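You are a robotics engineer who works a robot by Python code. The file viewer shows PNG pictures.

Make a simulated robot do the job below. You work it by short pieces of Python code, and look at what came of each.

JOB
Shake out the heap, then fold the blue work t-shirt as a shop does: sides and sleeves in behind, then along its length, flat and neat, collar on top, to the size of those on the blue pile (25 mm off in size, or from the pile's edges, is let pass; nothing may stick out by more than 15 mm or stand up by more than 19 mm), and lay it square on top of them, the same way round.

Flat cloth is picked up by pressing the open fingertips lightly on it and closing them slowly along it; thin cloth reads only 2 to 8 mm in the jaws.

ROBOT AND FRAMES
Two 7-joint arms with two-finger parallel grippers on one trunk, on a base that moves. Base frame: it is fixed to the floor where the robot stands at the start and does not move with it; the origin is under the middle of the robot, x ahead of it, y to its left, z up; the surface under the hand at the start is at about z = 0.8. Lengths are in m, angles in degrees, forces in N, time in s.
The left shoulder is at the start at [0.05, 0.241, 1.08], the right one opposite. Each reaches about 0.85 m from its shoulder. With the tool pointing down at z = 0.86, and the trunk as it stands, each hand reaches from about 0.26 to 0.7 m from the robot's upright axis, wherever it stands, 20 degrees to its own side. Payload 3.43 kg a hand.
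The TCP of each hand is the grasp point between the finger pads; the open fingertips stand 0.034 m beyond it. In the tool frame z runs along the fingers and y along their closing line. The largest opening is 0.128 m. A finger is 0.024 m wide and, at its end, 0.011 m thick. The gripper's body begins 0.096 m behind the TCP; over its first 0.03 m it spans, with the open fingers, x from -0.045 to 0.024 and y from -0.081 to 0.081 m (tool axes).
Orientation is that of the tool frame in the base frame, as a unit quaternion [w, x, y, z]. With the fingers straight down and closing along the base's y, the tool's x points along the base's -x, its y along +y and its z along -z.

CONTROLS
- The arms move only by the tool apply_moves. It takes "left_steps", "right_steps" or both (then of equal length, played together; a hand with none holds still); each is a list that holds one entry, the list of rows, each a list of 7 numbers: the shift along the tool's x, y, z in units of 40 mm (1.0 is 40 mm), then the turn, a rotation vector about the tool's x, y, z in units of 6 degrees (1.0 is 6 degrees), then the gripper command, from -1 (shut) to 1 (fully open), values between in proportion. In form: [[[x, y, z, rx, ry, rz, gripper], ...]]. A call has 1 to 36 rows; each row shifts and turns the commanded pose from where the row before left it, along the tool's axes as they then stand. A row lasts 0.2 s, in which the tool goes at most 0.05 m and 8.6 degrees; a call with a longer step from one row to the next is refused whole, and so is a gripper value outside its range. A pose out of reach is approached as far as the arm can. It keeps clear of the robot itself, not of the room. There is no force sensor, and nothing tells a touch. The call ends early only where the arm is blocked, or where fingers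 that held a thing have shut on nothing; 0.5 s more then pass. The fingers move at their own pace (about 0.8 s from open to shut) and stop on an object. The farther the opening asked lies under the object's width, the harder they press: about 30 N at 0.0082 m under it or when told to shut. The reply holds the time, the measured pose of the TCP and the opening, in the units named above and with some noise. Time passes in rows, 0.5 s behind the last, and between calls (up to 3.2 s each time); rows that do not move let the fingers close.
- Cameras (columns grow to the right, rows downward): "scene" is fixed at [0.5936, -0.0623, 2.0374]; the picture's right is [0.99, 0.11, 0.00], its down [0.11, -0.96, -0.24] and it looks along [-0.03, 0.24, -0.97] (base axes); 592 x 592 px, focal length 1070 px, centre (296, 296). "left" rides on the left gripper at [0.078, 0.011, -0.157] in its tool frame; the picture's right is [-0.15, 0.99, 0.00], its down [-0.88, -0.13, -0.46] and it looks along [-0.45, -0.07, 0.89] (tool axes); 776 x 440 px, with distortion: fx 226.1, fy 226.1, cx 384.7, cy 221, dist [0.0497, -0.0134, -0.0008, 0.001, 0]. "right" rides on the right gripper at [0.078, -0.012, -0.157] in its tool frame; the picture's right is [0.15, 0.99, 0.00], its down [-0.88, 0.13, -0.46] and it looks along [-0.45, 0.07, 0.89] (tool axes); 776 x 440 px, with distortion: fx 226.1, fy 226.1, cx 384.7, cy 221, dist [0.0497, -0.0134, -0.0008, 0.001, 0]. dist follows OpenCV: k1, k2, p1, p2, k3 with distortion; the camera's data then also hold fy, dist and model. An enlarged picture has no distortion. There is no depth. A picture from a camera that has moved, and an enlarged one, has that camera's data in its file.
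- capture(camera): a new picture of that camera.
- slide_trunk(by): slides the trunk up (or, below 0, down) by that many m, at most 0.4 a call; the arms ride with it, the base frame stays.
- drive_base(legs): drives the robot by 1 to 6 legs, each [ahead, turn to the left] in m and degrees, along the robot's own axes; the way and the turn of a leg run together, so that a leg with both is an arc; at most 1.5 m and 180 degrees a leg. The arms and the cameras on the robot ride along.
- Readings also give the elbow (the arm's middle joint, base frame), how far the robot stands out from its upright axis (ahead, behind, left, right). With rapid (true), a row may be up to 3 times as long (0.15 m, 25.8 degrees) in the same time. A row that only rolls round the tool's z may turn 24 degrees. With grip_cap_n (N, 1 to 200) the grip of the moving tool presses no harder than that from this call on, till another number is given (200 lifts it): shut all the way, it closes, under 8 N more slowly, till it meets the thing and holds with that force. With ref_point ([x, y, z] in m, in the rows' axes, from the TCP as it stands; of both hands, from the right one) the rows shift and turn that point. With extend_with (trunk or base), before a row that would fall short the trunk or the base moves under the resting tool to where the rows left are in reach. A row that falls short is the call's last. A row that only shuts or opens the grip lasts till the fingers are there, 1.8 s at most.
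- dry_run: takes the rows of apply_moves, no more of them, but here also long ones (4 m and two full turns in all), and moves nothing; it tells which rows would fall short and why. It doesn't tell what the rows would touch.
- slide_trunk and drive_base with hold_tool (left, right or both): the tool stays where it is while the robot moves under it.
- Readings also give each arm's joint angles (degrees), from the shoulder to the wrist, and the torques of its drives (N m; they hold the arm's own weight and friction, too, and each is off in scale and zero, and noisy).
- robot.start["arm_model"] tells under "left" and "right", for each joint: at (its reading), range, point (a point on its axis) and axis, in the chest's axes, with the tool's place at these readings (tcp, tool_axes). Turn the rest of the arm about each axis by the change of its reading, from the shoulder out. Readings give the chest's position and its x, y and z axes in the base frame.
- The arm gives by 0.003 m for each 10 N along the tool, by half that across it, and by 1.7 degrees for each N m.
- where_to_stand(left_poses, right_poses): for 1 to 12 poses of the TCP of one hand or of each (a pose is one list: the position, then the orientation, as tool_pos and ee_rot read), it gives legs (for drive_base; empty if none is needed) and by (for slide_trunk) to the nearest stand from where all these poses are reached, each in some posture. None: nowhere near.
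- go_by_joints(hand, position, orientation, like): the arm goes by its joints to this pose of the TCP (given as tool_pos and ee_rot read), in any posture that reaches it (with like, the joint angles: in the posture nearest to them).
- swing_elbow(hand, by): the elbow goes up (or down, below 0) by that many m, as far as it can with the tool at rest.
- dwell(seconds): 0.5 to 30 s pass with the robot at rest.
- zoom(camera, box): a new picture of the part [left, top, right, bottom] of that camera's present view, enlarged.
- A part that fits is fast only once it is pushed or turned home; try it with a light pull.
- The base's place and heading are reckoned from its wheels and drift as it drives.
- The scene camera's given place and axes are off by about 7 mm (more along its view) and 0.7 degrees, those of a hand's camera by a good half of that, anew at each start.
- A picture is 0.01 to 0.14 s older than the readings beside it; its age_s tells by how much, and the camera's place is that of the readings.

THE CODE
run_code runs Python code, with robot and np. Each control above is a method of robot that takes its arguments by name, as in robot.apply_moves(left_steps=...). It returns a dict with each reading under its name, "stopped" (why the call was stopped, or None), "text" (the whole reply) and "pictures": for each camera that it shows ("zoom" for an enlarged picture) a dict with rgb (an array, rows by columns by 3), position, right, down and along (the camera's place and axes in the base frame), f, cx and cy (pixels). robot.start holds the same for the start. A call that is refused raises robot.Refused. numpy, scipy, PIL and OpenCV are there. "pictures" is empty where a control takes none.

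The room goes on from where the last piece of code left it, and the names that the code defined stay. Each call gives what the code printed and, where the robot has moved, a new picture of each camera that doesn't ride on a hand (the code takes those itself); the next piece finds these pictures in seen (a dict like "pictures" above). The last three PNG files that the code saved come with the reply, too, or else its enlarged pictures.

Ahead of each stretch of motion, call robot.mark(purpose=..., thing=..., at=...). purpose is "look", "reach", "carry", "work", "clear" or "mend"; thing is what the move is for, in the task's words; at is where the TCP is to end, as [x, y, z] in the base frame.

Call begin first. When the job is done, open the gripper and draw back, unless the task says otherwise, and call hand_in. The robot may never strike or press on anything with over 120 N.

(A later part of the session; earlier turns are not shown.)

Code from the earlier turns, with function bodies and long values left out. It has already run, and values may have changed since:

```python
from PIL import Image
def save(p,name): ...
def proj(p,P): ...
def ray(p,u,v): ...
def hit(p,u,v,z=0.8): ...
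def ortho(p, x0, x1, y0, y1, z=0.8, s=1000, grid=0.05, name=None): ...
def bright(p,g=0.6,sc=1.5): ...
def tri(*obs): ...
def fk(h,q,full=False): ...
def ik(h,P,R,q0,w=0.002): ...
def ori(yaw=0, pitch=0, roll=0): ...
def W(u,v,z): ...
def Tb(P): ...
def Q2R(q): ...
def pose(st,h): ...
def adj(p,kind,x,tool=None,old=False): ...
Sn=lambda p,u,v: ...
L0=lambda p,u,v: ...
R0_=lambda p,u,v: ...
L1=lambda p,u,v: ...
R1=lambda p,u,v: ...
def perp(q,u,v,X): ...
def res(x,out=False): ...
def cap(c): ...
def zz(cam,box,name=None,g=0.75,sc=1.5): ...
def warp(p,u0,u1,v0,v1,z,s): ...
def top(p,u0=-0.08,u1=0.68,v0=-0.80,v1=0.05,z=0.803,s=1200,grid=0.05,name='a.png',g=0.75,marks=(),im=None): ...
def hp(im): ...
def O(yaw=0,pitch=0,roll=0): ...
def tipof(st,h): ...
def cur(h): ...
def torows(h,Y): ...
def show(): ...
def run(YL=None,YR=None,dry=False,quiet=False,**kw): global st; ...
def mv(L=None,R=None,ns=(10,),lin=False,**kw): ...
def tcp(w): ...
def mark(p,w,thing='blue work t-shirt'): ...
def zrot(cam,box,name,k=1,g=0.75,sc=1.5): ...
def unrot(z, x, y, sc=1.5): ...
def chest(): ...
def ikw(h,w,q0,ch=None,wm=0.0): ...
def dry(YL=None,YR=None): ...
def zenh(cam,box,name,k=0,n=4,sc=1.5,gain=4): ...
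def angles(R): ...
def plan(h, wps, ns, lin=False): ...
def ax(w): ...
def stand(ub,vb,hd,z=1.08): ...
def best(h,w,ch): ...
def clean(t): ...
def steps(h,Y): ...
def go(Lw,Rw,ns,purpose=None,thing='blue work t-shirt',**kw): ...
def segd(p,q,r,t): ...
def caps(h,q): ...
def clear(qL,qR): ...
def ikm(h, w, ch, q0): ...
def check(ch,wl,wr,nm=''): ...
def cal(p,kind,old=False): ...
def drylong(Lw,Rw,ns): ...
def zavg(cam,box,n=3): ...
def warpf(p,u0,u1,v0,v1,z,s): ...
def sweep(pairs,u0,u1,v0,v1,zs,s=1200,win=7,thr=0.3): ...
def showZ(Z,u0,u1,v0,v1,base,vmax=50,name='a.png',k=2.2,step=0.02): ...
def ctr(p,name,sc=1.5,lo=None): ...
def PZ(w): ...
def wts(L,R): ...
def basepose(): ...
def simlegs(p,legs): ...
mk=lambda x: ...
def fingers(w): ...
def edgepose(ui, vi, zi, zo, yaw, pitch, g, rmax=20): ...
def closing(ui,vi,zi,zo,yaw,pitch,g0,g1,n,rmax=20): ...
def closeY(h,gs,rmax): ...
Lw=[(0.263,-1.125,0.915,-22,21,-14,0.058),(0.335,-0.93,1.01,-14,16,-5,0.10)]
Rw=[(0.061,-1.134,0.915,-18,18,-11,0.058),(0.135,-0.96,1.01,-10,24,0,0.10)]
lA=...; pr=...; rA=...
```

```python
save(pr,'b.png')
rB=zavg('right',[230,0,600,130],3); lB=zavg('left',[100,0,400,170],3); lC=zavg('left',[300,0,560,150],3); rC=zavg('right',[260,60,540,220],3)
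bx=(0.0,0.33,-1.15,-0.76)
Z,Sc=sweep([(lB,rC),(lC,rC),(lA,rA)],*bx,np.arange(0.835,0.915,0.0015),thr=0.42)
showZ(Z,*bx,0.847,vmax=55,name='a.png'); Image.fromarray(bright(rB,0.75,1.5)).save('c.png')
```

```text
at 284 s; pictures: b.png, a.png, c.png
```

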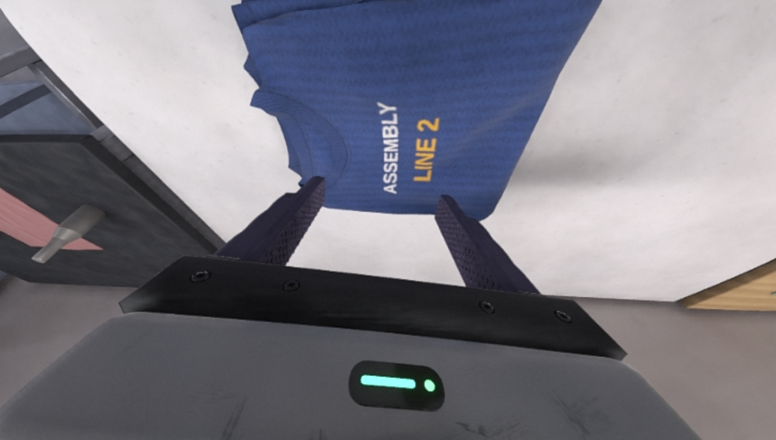

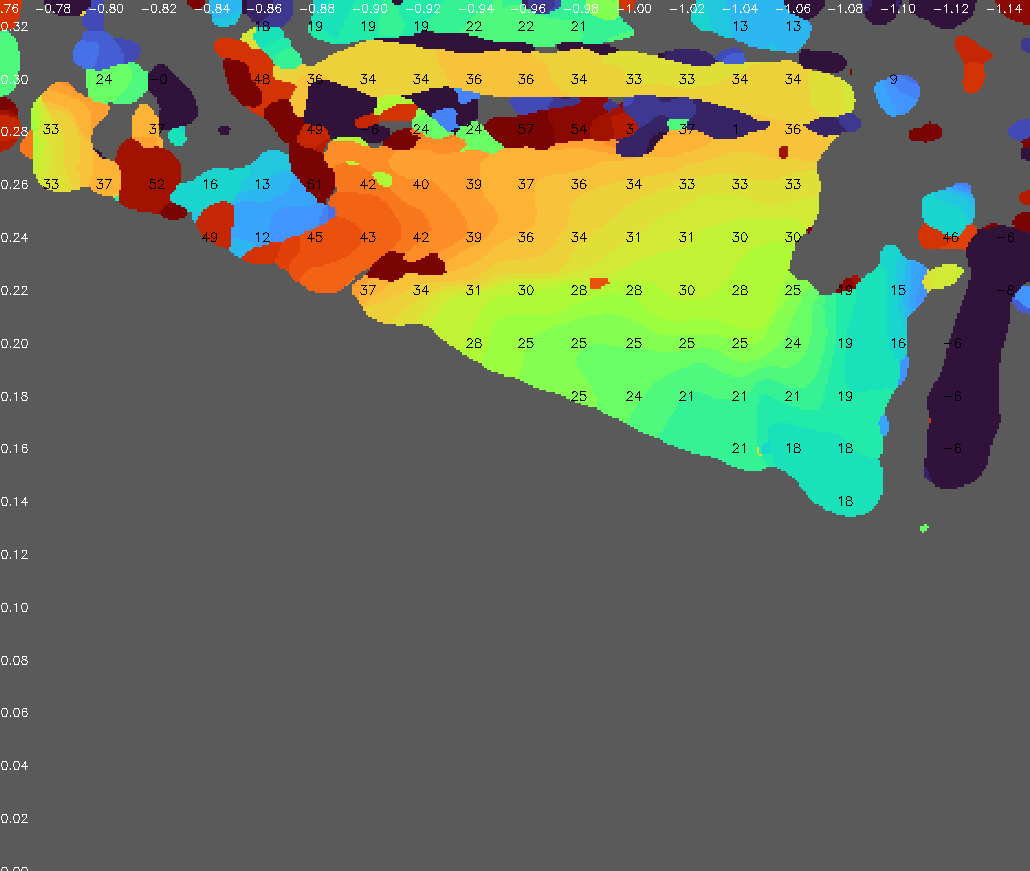

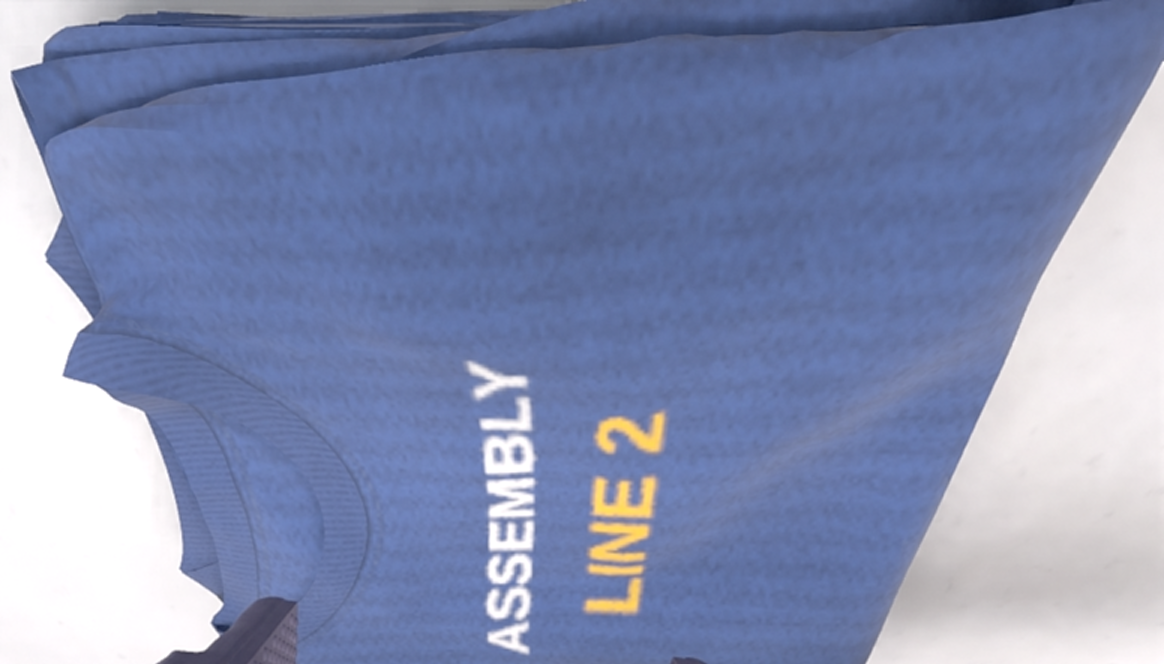

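```python
rD=zavg('right',[220,0,420,130],3); rE=zavg('right',[400,0,610,130],3)
Lw=[(0.255,-0.855,0.99,-10,16,0,0.10)]
Rw=[(0.055,-0.865,0.99,-6,20,0,0.10)]
if go(Lw,Rw,[6],'reach'):
    pl=cap('left'); pr=cap('right'); l2=zavg('left',[100,0,520,230],3); r2=zavg('right',[120,30,520,260],3)
    l2a=zavg('left',[110,20,330,200],3); l2b=zavg('left',[290,0,520,190],3); r2a=zavg('right',[130,50,340,230],3); r2b=zavg('right',[300,50,520,230],3)
    Image.fromarray(bright(l2,0.7,1.5)).save('a.png'); Image.fromarray(bright(r2,0.75,1.5)).save('b.png')
    Z,Sc=sweep([(lB,rC),(lC,rC),(l2a,rC),(l2b,rC),(l2b,rE),(r2a,rD),(r2b,rE),(r2b,rB),(r2a,rB),(l2a,lB),(l2b,lC),(r2b,rC)],*bx,np.arange(0.835,0.915,0.0015),thr=0.45)
    showZ(Z,*bx,0.847,vmax=55,name='c.png')
```

```text
[(np.float64(0.022), np.float64(1.3)), (np.float64(0.025), np.float64(1.2))] every row is in reach
left tip [ 0.2545 -0.8566  0.9913] ang [-10.3  16.1  -0.2] gap 0.1 err [-0.3 -1.5  1.3] q [124.1, 38.0, -107.4, 90.3, 100.2, -95.1, 92.2] tq [17.7, -2.57, 6.38, -3.02, -0.22, 0.01, 0.0]
right tip [ 0.0546 -0.8649  0.9905] ang [-6.2 20.1  0. ] gap 0.1 err [-0.5  0.   0.5] q [115.7, 11.0, -87.3, 97.2, -76.7, 78.5, -139.8] tq [12.46, 0.99, 6.69, -2.45, -0.36, -0.16, -0.13]
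t 286.0 chest [0.1369, -0.0324, 1.0795] stopped None
at 286 s; pictures: scene, a.png, b.png, c.png
```

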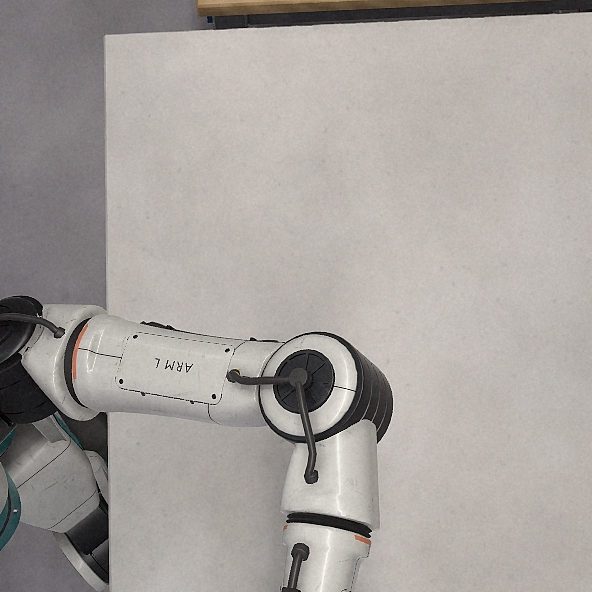

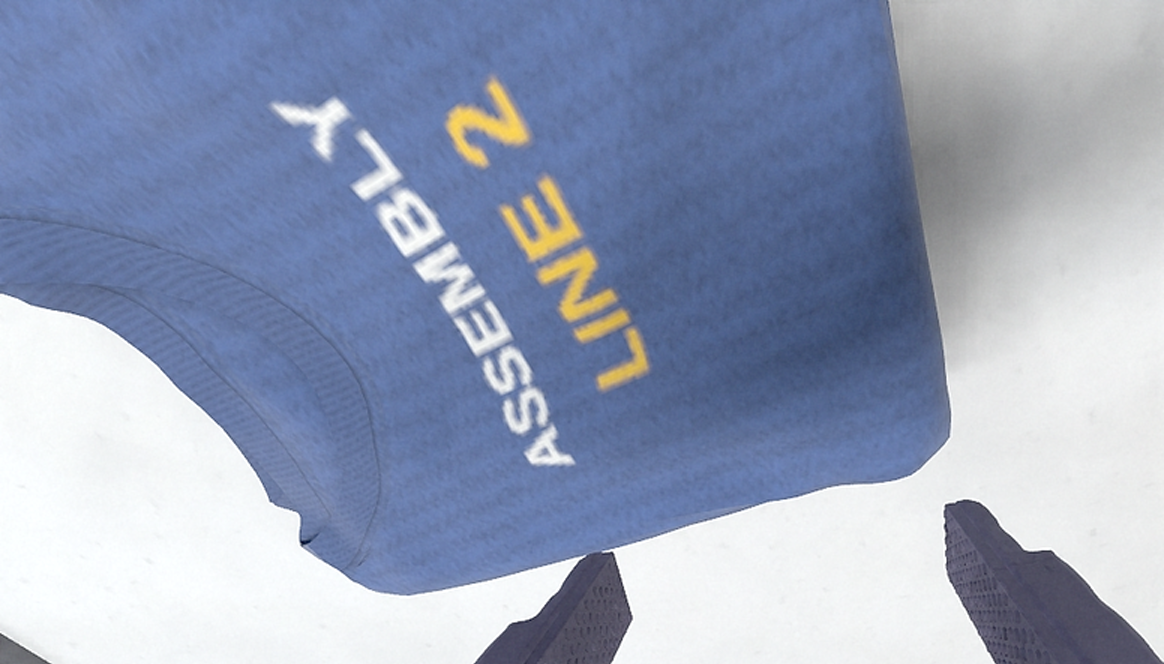

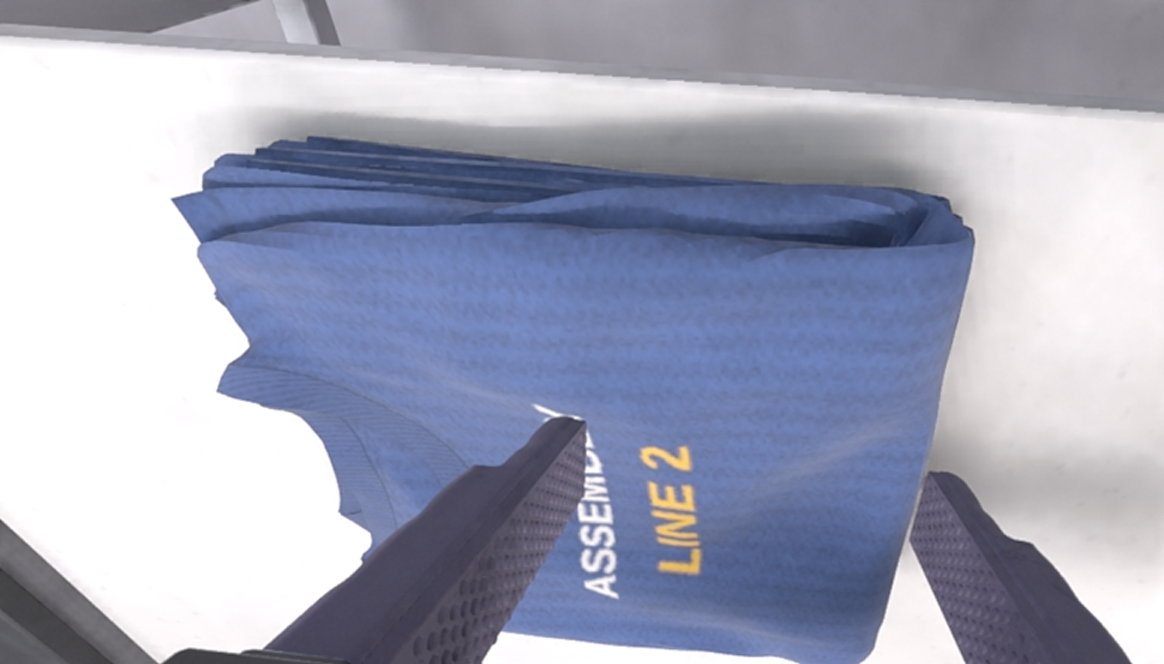

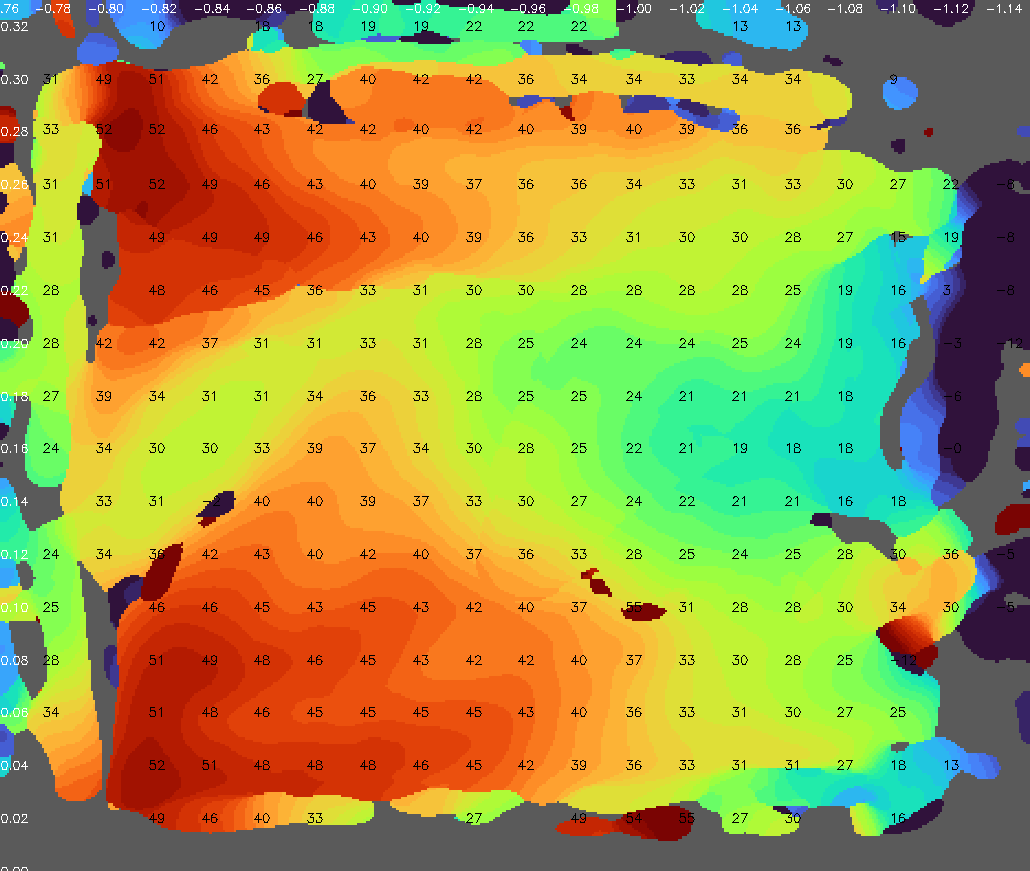

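```python
Lw=[(0.284,-0.853,0.925,-4,12,0,0.10),(0.285,-0.853,0.8645,-3,11,0,0.10),None]
Rw=[(0.052,-0.854,0.925,-1,12,0,0.10),(0.052,-0.854,0.8655,0,11,0,0.10),None]
if go(Lw,Rw,[4,6,2],'work'):
    zz('left',[150,40,600,290],'a.png'); zz('right',[120,30,560,280],'b.png')
```

```text
[(np.float64(0.024), np.float64(2.5)), (np.float64(0.021), np.float64(3.2))] every row is in reach
left tip [ 0.2833 -0.8547  0.8699] ang [-3.  11.1 -0.2] gap 0.1 err [-1.5 -1.9  5.4] q [112.6, 40.7, -113.4, 88.6, 96.2, -83.4, 96.1] tq [14.96, -1.78, 4.28, -1.83, 0.05, 0.21, 0.03]
right tip [ 0.0524 -0.8532  0.8701] ang [-0.1 11.3  0. ] gap 0.1 err [0.1 0.8 4.5] q [105.7, 5.2, -96.5, 95.1, -81.2, 74.5, -145.0] tq [9.93, 0.12, 3.8, -0.44, 0.28, 0.33, -0.19]
t 288.5 chest [0.1358, -0.0318, 1.0796] stopped None
at 289 s; pictures: scene, a.png, b.png
```

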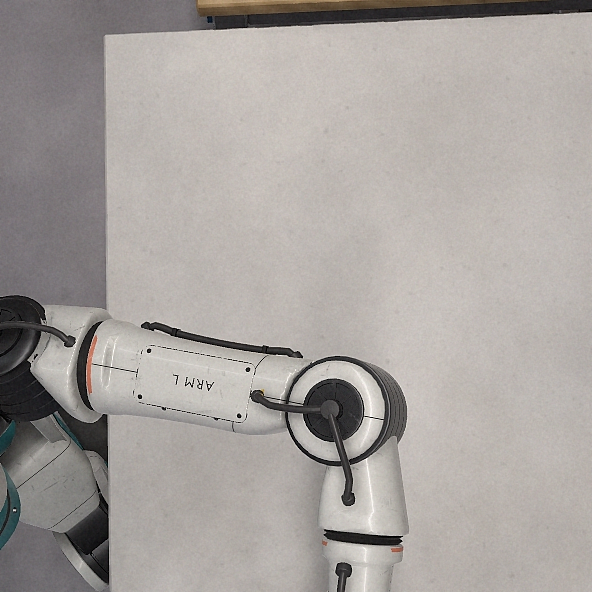

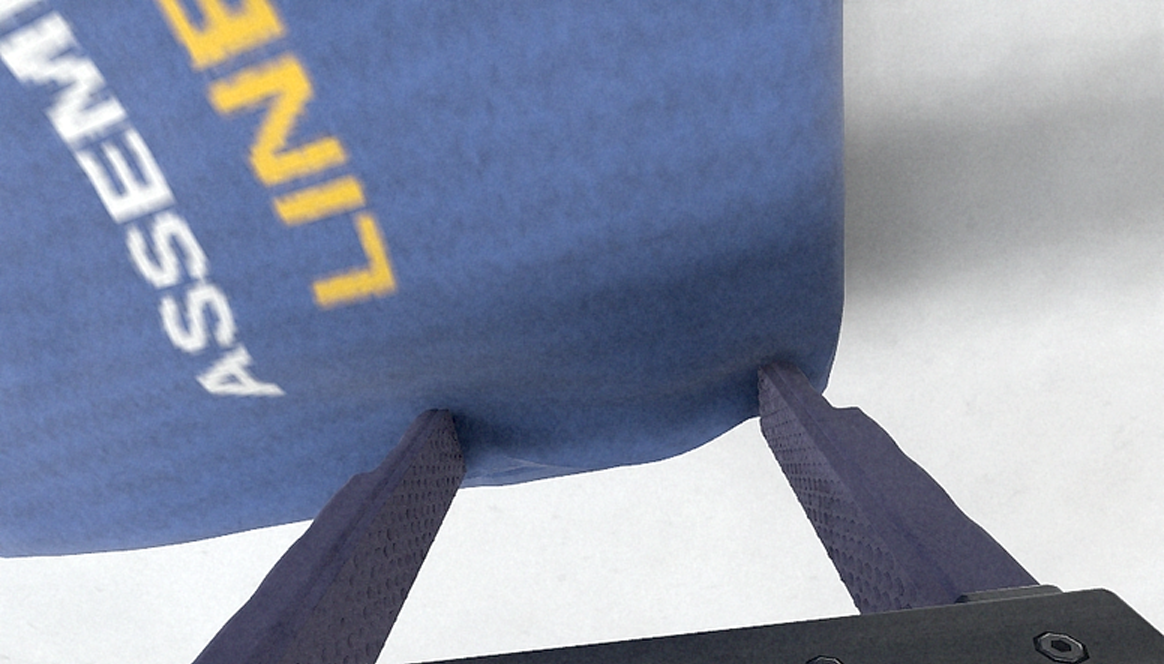

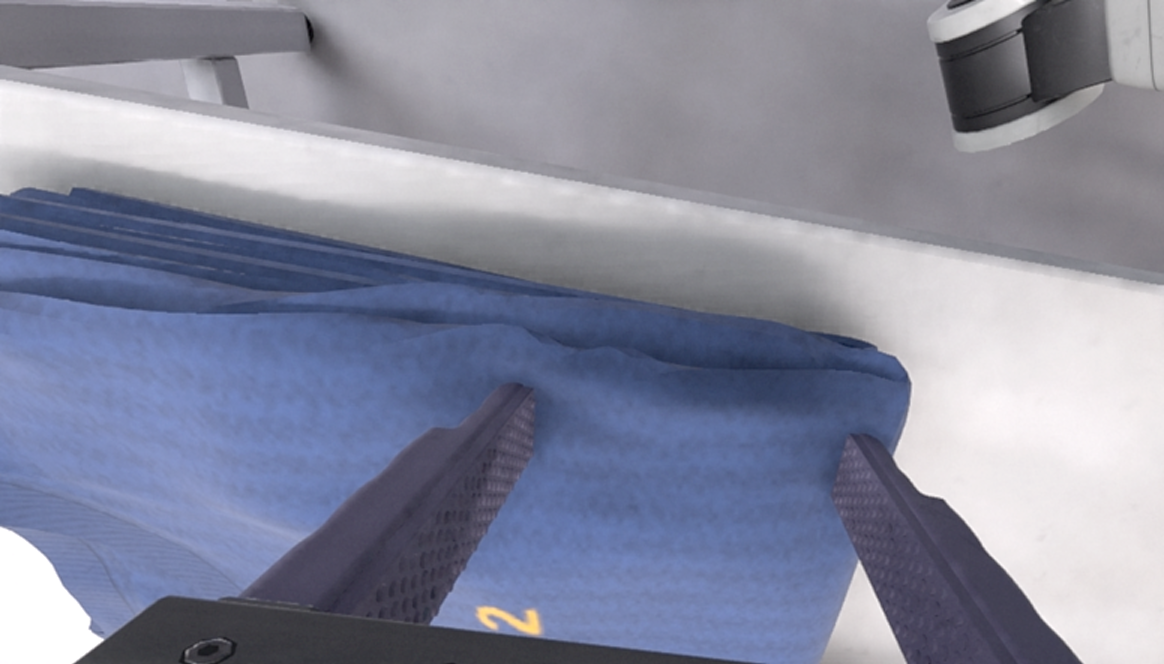

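```python
def views():
    return dict(la=zavg('left',[110,0,400,250],3),lb=zavg('left',[340,0,680,250],3),ra=zavg('right',[110,30,400,260],3),rb=zavg('right',[340,30,680,260],3))
def hmap(A,B,name='a.png',extra=()):
    prs=[(A[a],B[b_]) for a,b_ in (('la','la'),('lb','lb'),('la','lb'),('lb','la'),('ra','ra'),('rb','rb'),('ra','rb'),('rb','ra'),('la','ra'),('lb','rb'))]+[(B['la'],B['ra']),(B['lb'],B['rb'])]+list(extra)
    Z,Sc=sweep(prs,*bx,np.arange(0.84,0.912,0.0015),thr=0.5); showZ(Z,*bx,0.847,vmax=55,name=name); return Z
Lw=[(0.275,-0.86,0.975,-6,13,0,0.10)]; Rw=[(0.06,-0.86,0.975,-3,14,0,0.10)]
if go(Lw,Rw,[5],'work'):
    V1=views()
    Lw=[(0.28,-0.945,0.965,-8,13,0,0.10)]; Rw=[(0.06,-0.945,0.965,-6,14,0,0.10)]
    if go(Lw,Rw,[4],'work'):
        V2=views(); Z1=hmap(V1,V2); zz('right',[200,40,660,290],'b.png')
```

```text
[(np.float64(0.028), np.float64(0.9)), (np.float64(0.027), np.float64(1.1))] every row is in reach
left tip [ 0.2741 -0.8614  0.9764] ang [-6.1 13.1 -0.1] gap 0.1 err [-0.8 -1.4  1.4] q [121.9, 37.2, -109.0, 83.9, 101.5, -94.2, 90.8] tq [19.1, -1.71, 6.19, -2.4, -0.26, 0.11, 0.09]
right tip [ 0.0601 -0.8594  0.9759] ang [-2.9 14.   0. ] gap 0.1 err [-0.   0.6  0.9] q [114.0, 5.9, -87.9, 89.7, -73.9, 82.8, -146.1] tq [13.3, 1.52, 6.43, -2.81, -0.22, -0.05, -0.16]
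t 291.8 chest [0.1369, -0.0323, 1.0791] stopped None
[(np.float64(0.025), np.float64(0.6)), (np.float64(0.025), np.float64(0.9))] every row is in reach
left tip [ 0.2794 -0.9463  0.9662] ang [-7.9 13.  -0. ] gap 0.1 err [-0.4 -1.4  1.2] q [114.6, 21.5, -107.6, 59.7, 100.8, -92.9, 81.5] tq [23.07, -0.71, 5.21, -2.2, -0.23, 0.16, 0.09]
right tip [ 0.0592 -0.9448  0.9649] ang [-5.7 14.   0.2] gap 0.1 err [-0.8 -0.2 -0.1] q [111.4, 11.8, -91.1, 83.5, -75.0, 82.7, -156.2] tq [14.52, 0.7, 6.6, -1.94, -0.18, -0.25, -0.14]
t 293.2 chest [0.1369, -0.0323, 1.0788] stopped None
at 293 s; pictures: scene, a.png, b.png
```

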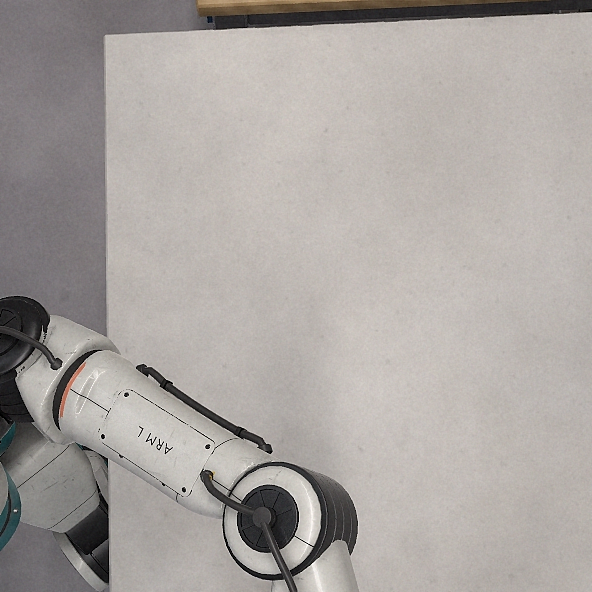

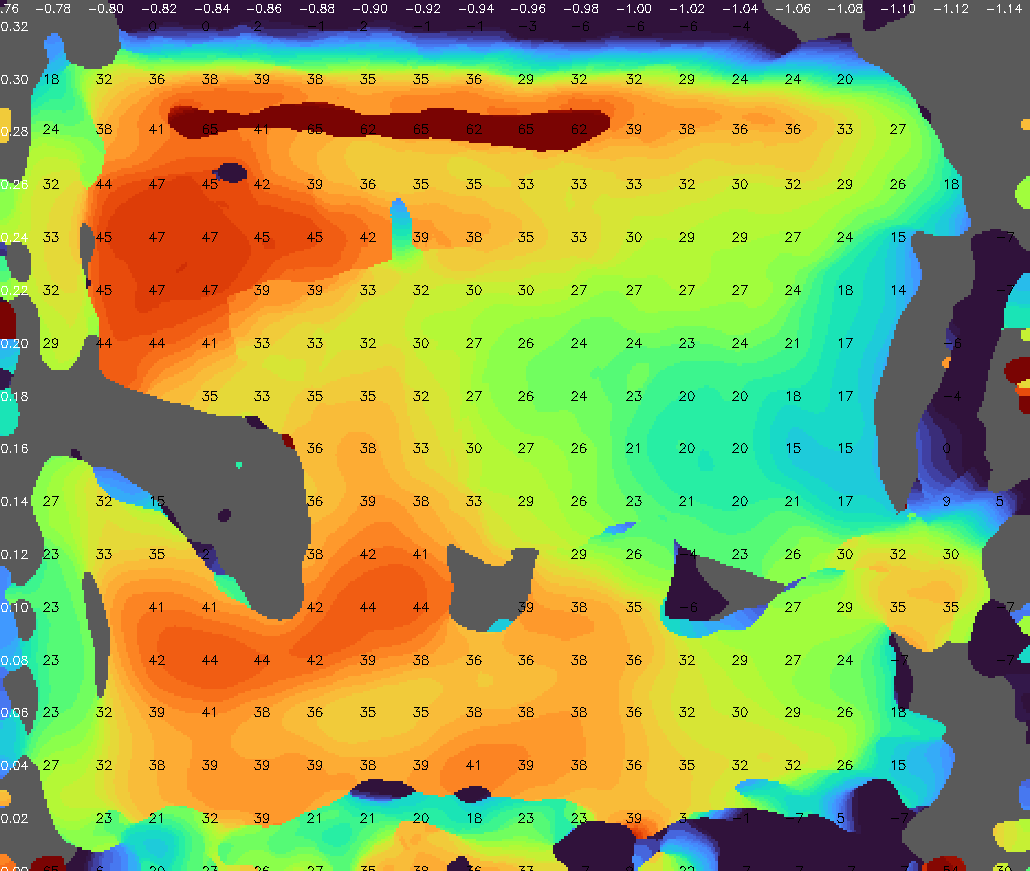

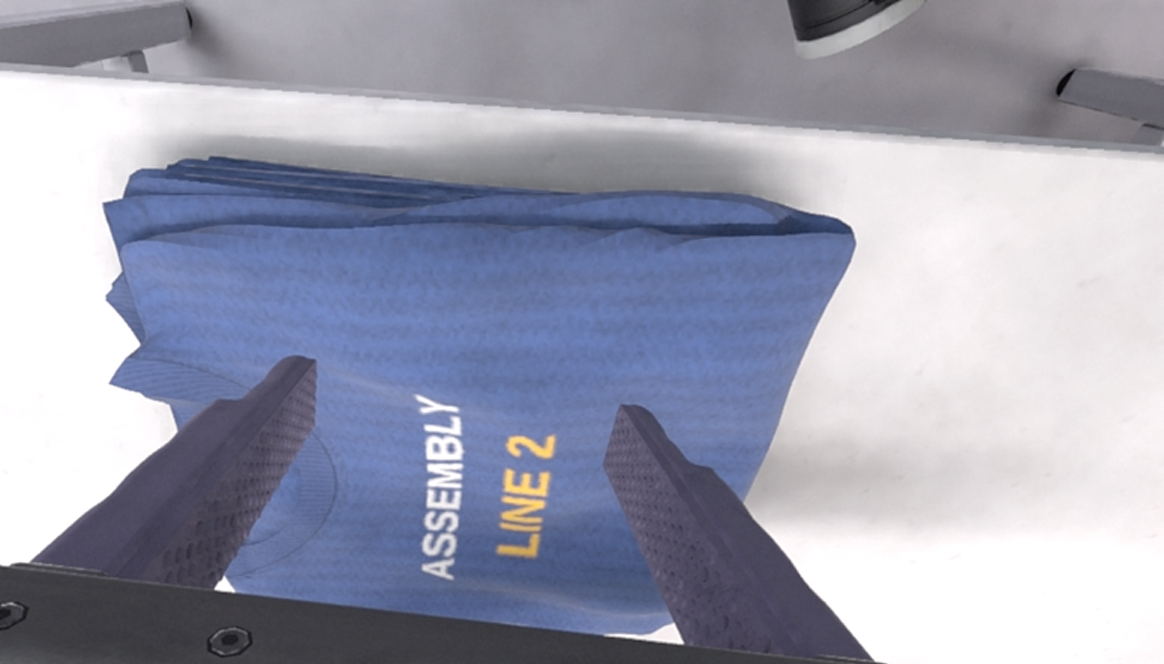

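```python
Lw=[(0.284,-0.998,0.915,-8,12,-1,0.10),(0.285,-1.0,0.864,-7,11,-1,0.10),None,(0.283,-0.995,0.915,-7,10,-1,0.10),(0.243,-0.862,0.92,-3,6,0,0.10),(0.242,-0.856,0.864,-2,6,0,0.10),None]
Rw=[(0.050,-0.998,0.915,-3,12,0,0.10),(0.050,-1.0,0.865,-3,11,0,0.10),None,(0.052,-0.995,0.915,-2,13,0,0.10),(0.092,-0.862,0.92,6,19,0,0.10),(0.094,-0.858,0.867,7,19,0,0.10),None]
if go(Lw,Rw,[4,5,3,3,6,5,3],'work'):
    zz('left',[150,40,600,290],'a.png'); zz('right',[120,30,560,280],'b.png')
```

```text
[(np.float64(0.032), np.float64(1.2)), (np.float64(0.032), np.float64(2.2))] every row is in reach
left tip [ 0.2402 -0.8577  0.8697] ang [-2.4  6.2 -0. ] gap 0.0996 err [-1.7 -1.9  5.7] q [110.8, 39.8, -109.6, 90.5, 99.8, -85.2, 99.8] tq [14.52, -1.82, 4.03, -1.24, 0.25, -0.11, 0.07]
right tip [ 0.0942 -0.8576  0.8718] ang [ 7.  19.4 -0.2] gap 0.1 err [-0.1  0.5  4.8] q [102.2, 5.8, -94.9, 92.9, -86.7, 68.4, -153.4] tq [10.04, 0.2, 3.19, -0.43, 0.28, 0.35, -0.13]
t 299.1 chest [0.1359, -0.0321, 1.0795] stopped None
at 299 s; pictures: scene, a.png, b.png
```

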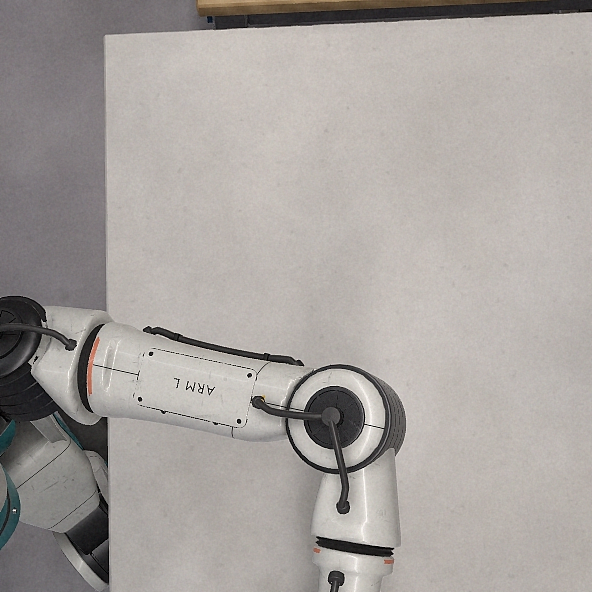

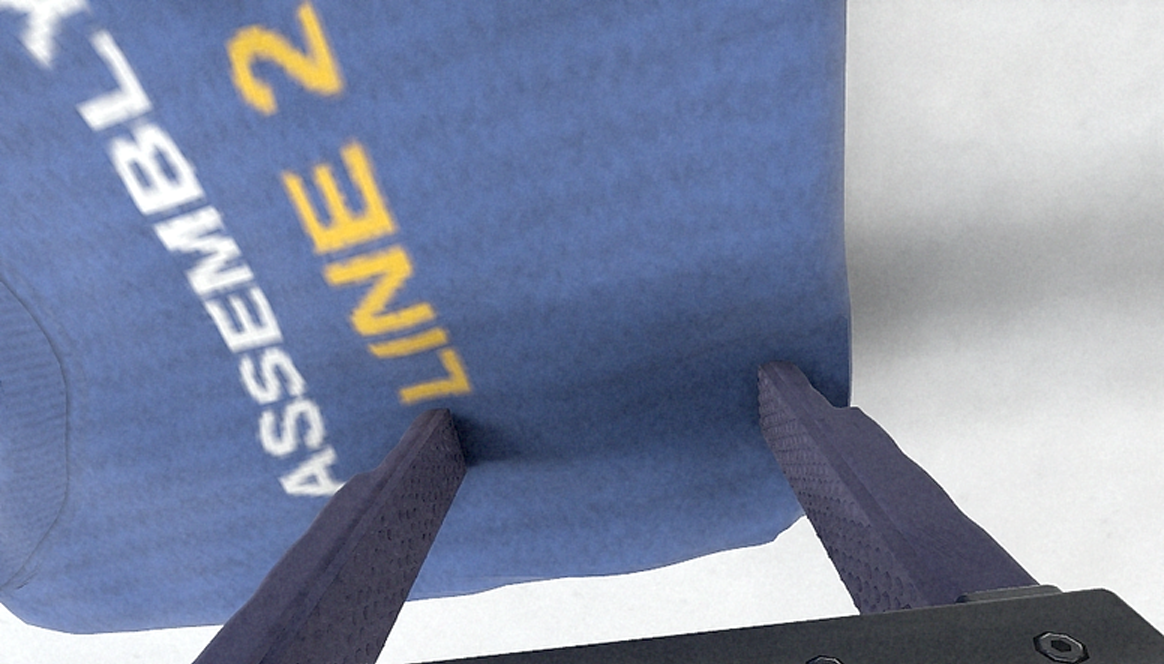

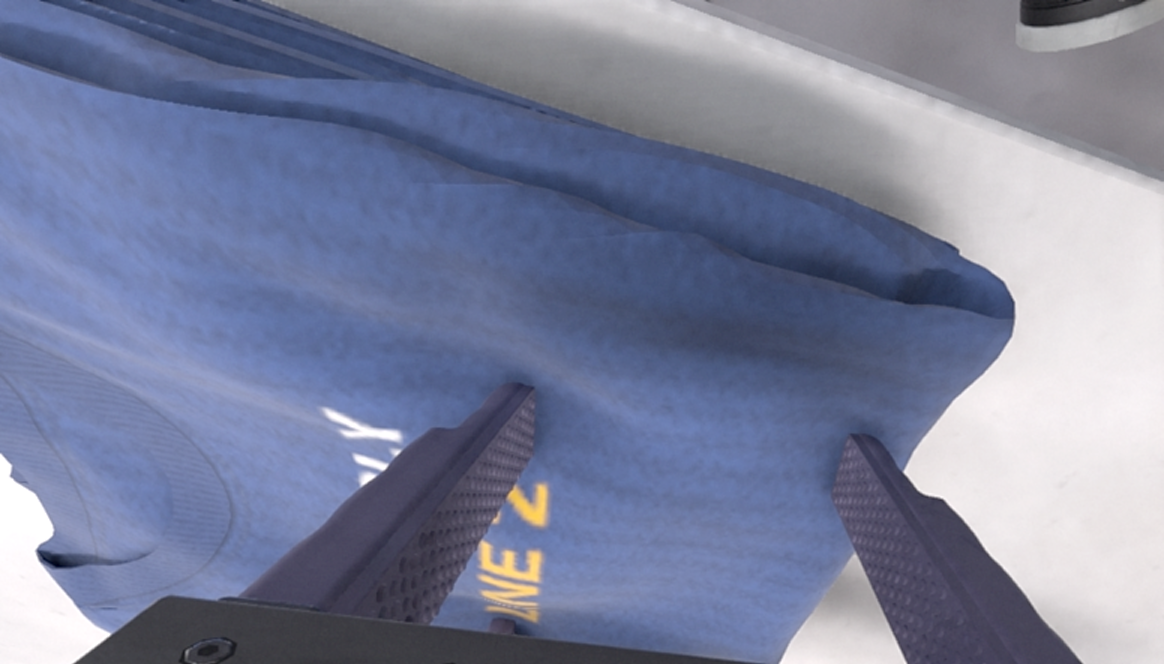

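```python
Lw=[(0.245,-0.865,0.99,-6,12,0,0.10)]; Rw=[(0.06,-0.865,0.99,0,18,0,0.10)]
if go(Lw,Rw,[5],'work'):
    V3=views(); p3l=cap('left'); p3r=cap('right')
    Lw=[(0.29,-0.965,0.985,-12,14,-4,0.10)]; Rw=[(0.10,-0.975,0.985,-12,22,0,0.10)]
    if go(Lw,Rw,[5],'reach'):
        V4=views(); p4l=cap('left'); p4r=cap('right'); Z2=hmap(V3,V4); r4=zavg('right',[190,10,650,270],2); Image.fromarray(bright(r4,0.75,1.5)).save('b.png')
        ims=[top(p,-0.02,0.34,-1.17,-0.73,z=0.875,s=1600,grid=0.02,name=None) for p in (p4l,r4)]
        Image.fromarray(np.hstack(ims)).save('c.png')
```

```text
[(np.float64(0.031), np.float64(1.8)), (np.float64(0.032), np.float64(1.8))] every row is in reach
left tip [ 0.2436 -0.8659  0.9913] ang [-6.2 12.1 -0.1] gap 0.1 err [-1.2 -1.1  1.2] q [122.1, 35.2, -105.6, 84.9, 103.3, -97.0, 94.3] tq [18.54, -1.4, 6.21, -2.5, -0.2, 0.05, 0.05]
right tip [ 0.0599 -0.8642  0.9903] ang [ 0.  18.   0.1] gap 0.1 err [-0.3  0.7  0.3] q [114.3, 9.5, -86.5, 92.8, -74.7, 80.4, -148.9] tq [12.86, 1.38, 6.75, -2.92, -0.24, -0.17, -0.11]
t 300.6 chest [0.1371, -0.0324, 1.0797] stopped None
[(np.float64(0.026), np.float64(1.8)), (np.float64(0.028), np.float64(3.1))] every row is in reach
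left tip [ 0.2895 -0.9651  0.9872] ang [-12.1  14.1  -3.9] gap 0.1 err [-0.6 -0.2  2.2] q [115.1, 21.5, -105.5, 56.9, 99.8, -90.8, 75.7] tq [21.87, -1.52, 5.46, -2.69, -0.21, 0.27, 0.08]
right tip [ 0.0997 -0.9744  0.9852] ang [-12.   22.1  -0.1] gap 0.1 err [-0.5  0.6  0.2] q [111.0, 11.0, -90.1, 79.3, -80.6, 77.8, -152.4] tq [14.75, 1.65, 6.74, -2.07, -0.23, -0.27, -0.19]
t 302.7 chest [0.1369, -0.0323, 1.079] stopped None
at 303 s; pictures: scene, a.png, b.png, c.png
```

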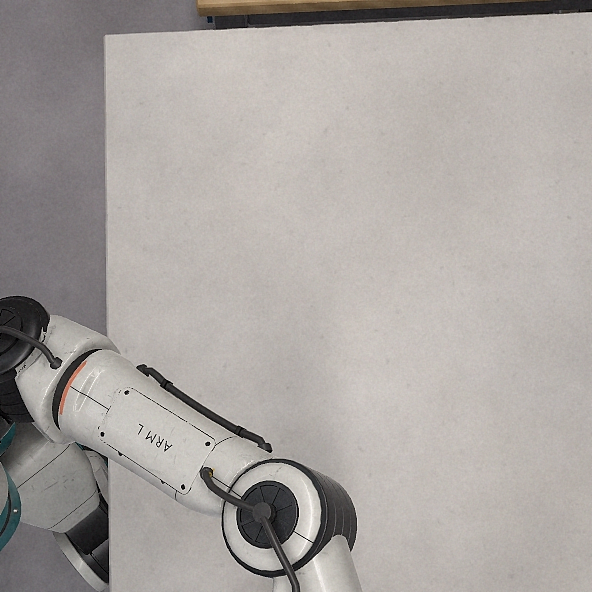

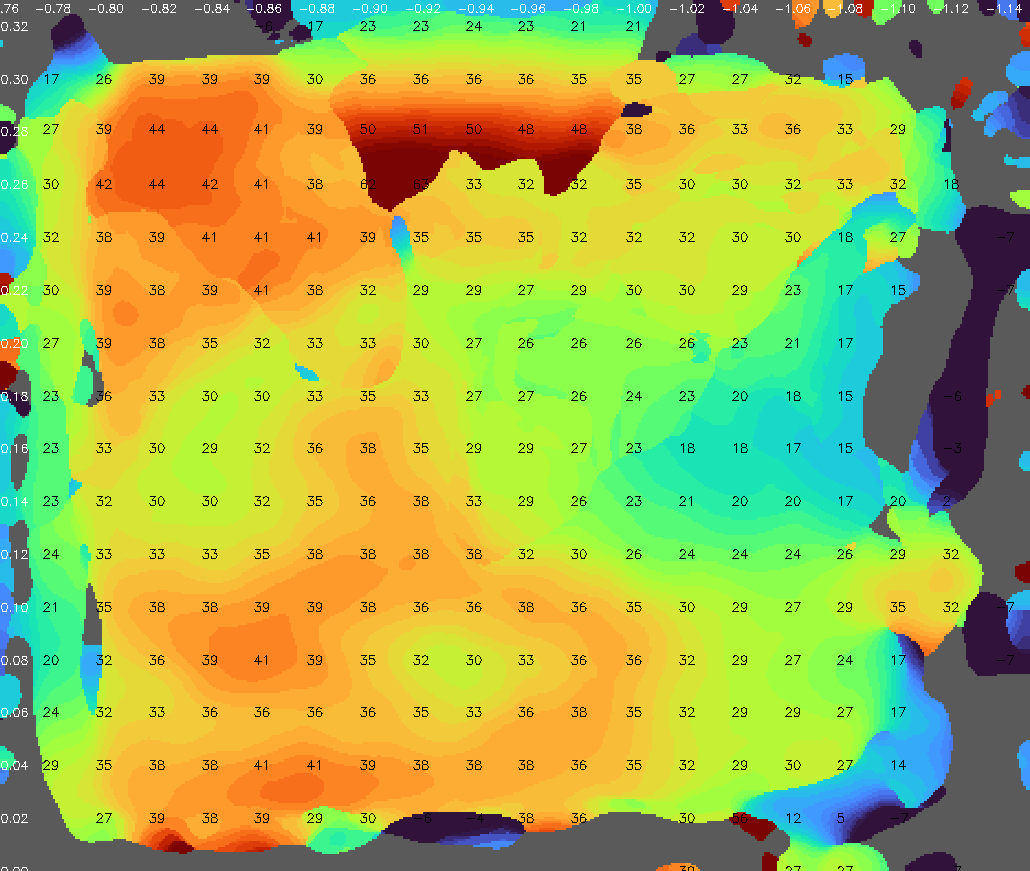

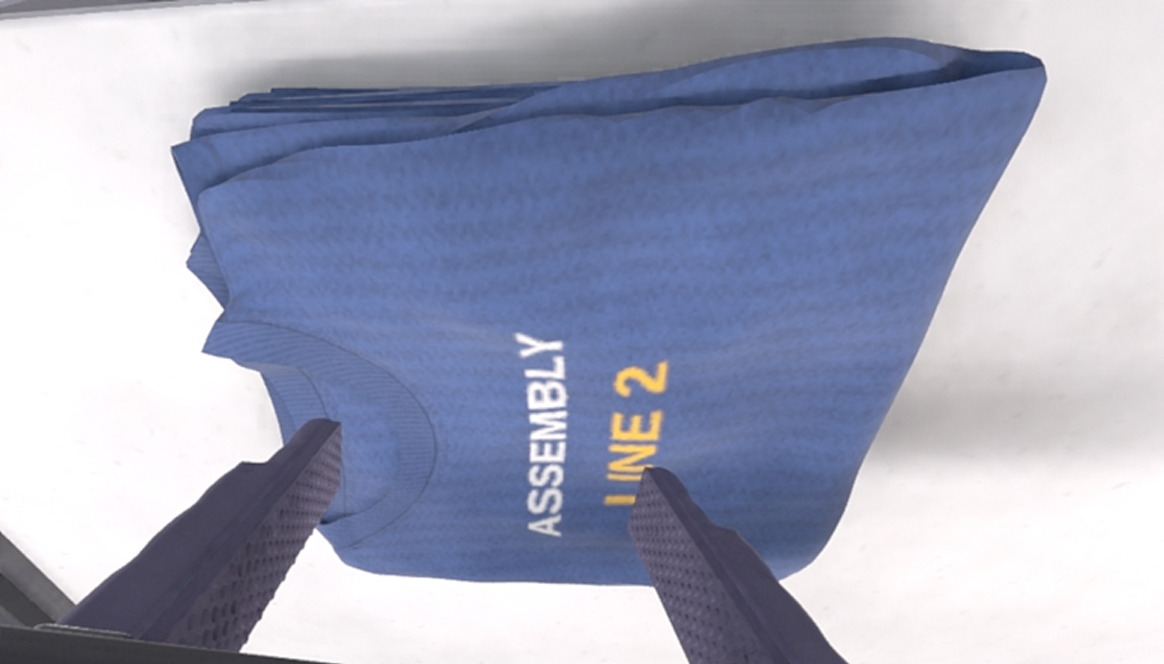

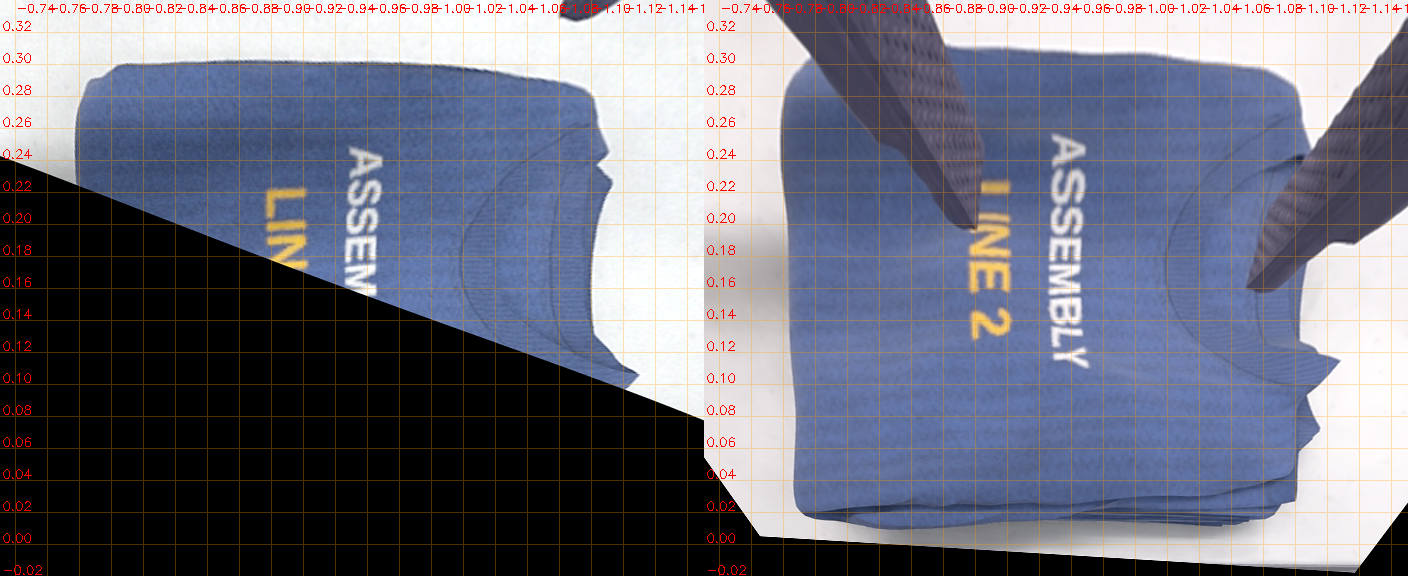

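```python
c1=zavg('right',[215,40,345,170],3); Image.fromarray(bright(c1,0.75,1.5)).save('a.png')
Image.fromarray(bright(V3['ra'],0.75,1.5)).save('b.png')
ims=[top(p,-0.02,0.14,-1.15,-0.75,z=0.865,s=2800,grid=0.01,name=None) for p in (r4,V3['ra'],V3['rb'])]
m=np.maximum(ims[1],0); msk=(warp(V3['ra'],-0.02,0.14,-1.15,-0.75,0.865,2800).sum(2)==0); m[msk]=ims[2][msk]
Image.fromarray(np.vstack([ims[0],m])).save('c.png'); print(Tb(r4['position']),Tb(V3['ra']['position']))
```

```text
[-0.03810371 -0.95513126  1.13082968] [-0.06763427 -0.87521805  1.14558613]
at 303 s; pictures: a.png, b.png, c.png
```

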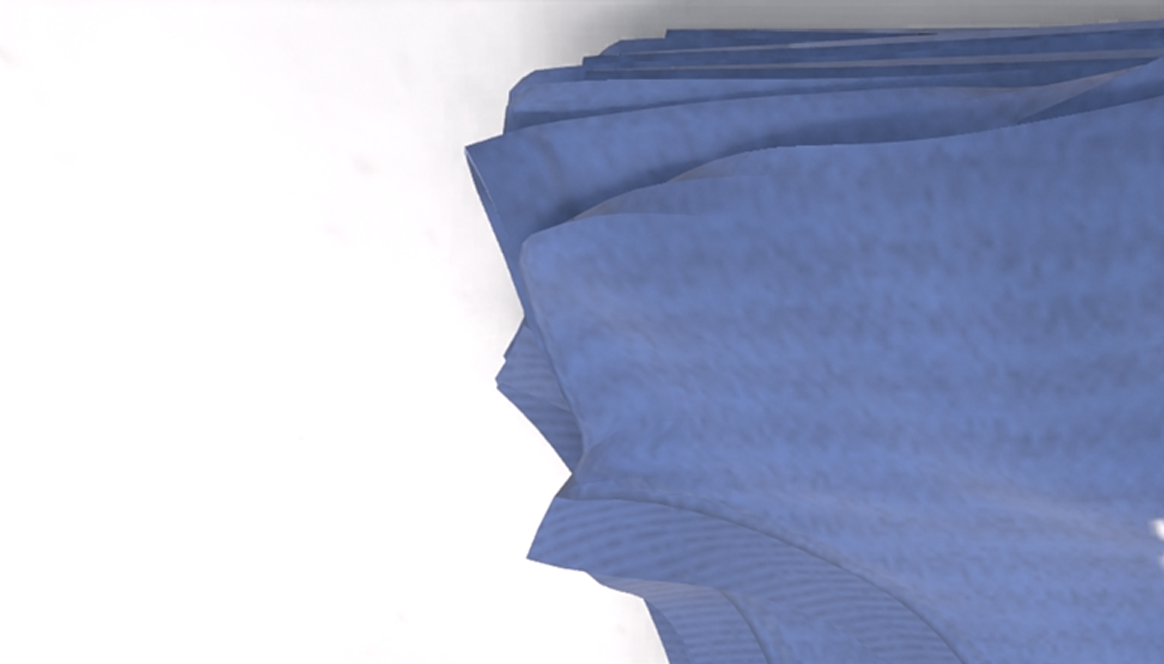

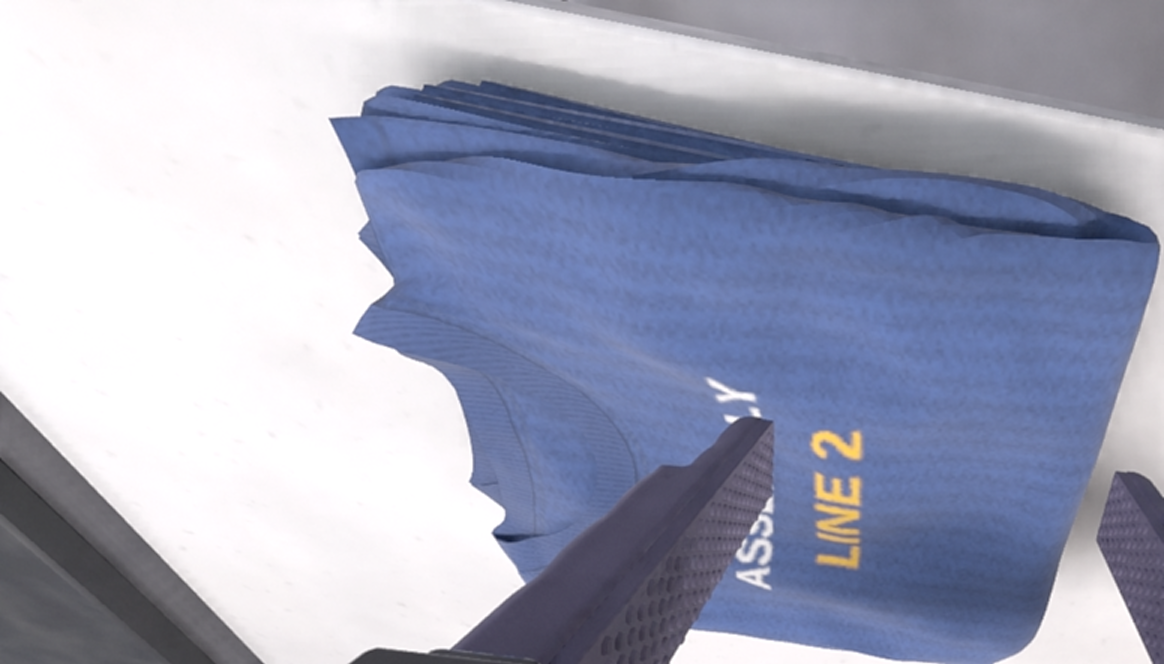

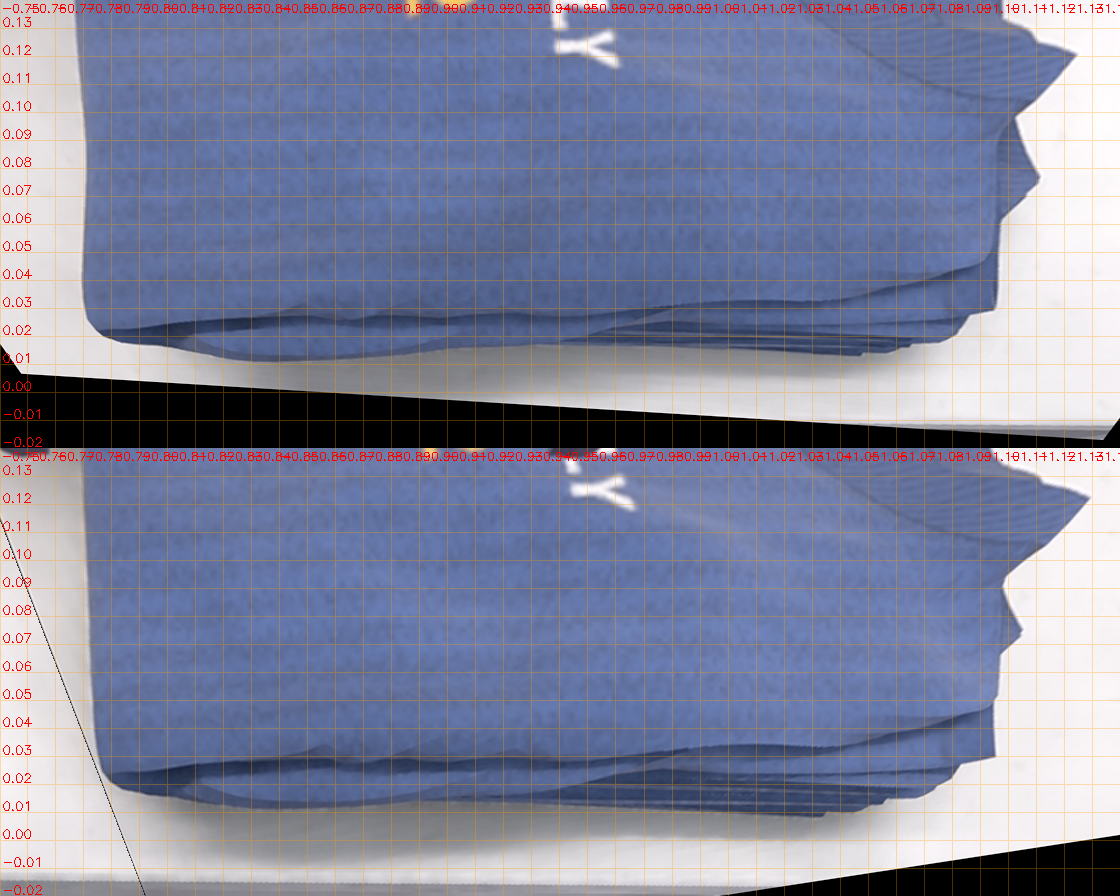

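```python
Lw=[(0.273,-0.842,0.925,-5,10,0,0.036),(0.273,-0.836,0.8645,-4,9,0,0.036),None,(0.273,-0.838,0.915,-5,10,0,0.036),(0.30,-0.88,0.985,-10,14,0,0.10),None,None]
Rw=[(0.113,-1.095,0.912,-17,20,0,0.004),(0.113,-1.103,0.8645,-17,20,0,0.004),None,(0.108,-1.10,0.905,-17,18,0,0.004),(0.012,-1.085,0.90,-14,11,0,0.004),(0.008,-1.084,0.8495,-13,10,0,0.004),(0.0295,-1.082,0.8495,-13,10,0,0.004)]
if go(Lw,Rw,[6,4,2,3,5,4,5],'work'):
    zz('right',[280,90,560,270],'a.png')
```

```text
[(np.float64(0.031), np.float64(2.1)), (np.float64(0.033), np.float64(1.9))] every row is in reach
left tip [ 0.2996 -0.8806  0.9865] ang [-9.8 13.9 -0.1] gap 0.1003 err [-0.3 -0.7  1.5] q [119.9, 34.6, -107.7, 75.4, 99.7, -94.4, 81.7] tq [19.59, -2.45, 6.02, -2.91, -0.22, 0.09, 0.0]
right tip [ 0.0286 -1.0819  0.8525] ang [-12.9  10.3  -0. ] gap 0.0044 err [-1.1 -0.1  2.9] q [98.9, 18.3, -97.5, 71.7, -82.5, 78.1, -168.6] tq [13.24, -1.18, 5.38, 0.02, 0.25, -0.58, -0.17]
t 309.6 chest [0.1364, -0.0322, 1.0798] stopped None
at 310 s; pictures: scene, a.png
```

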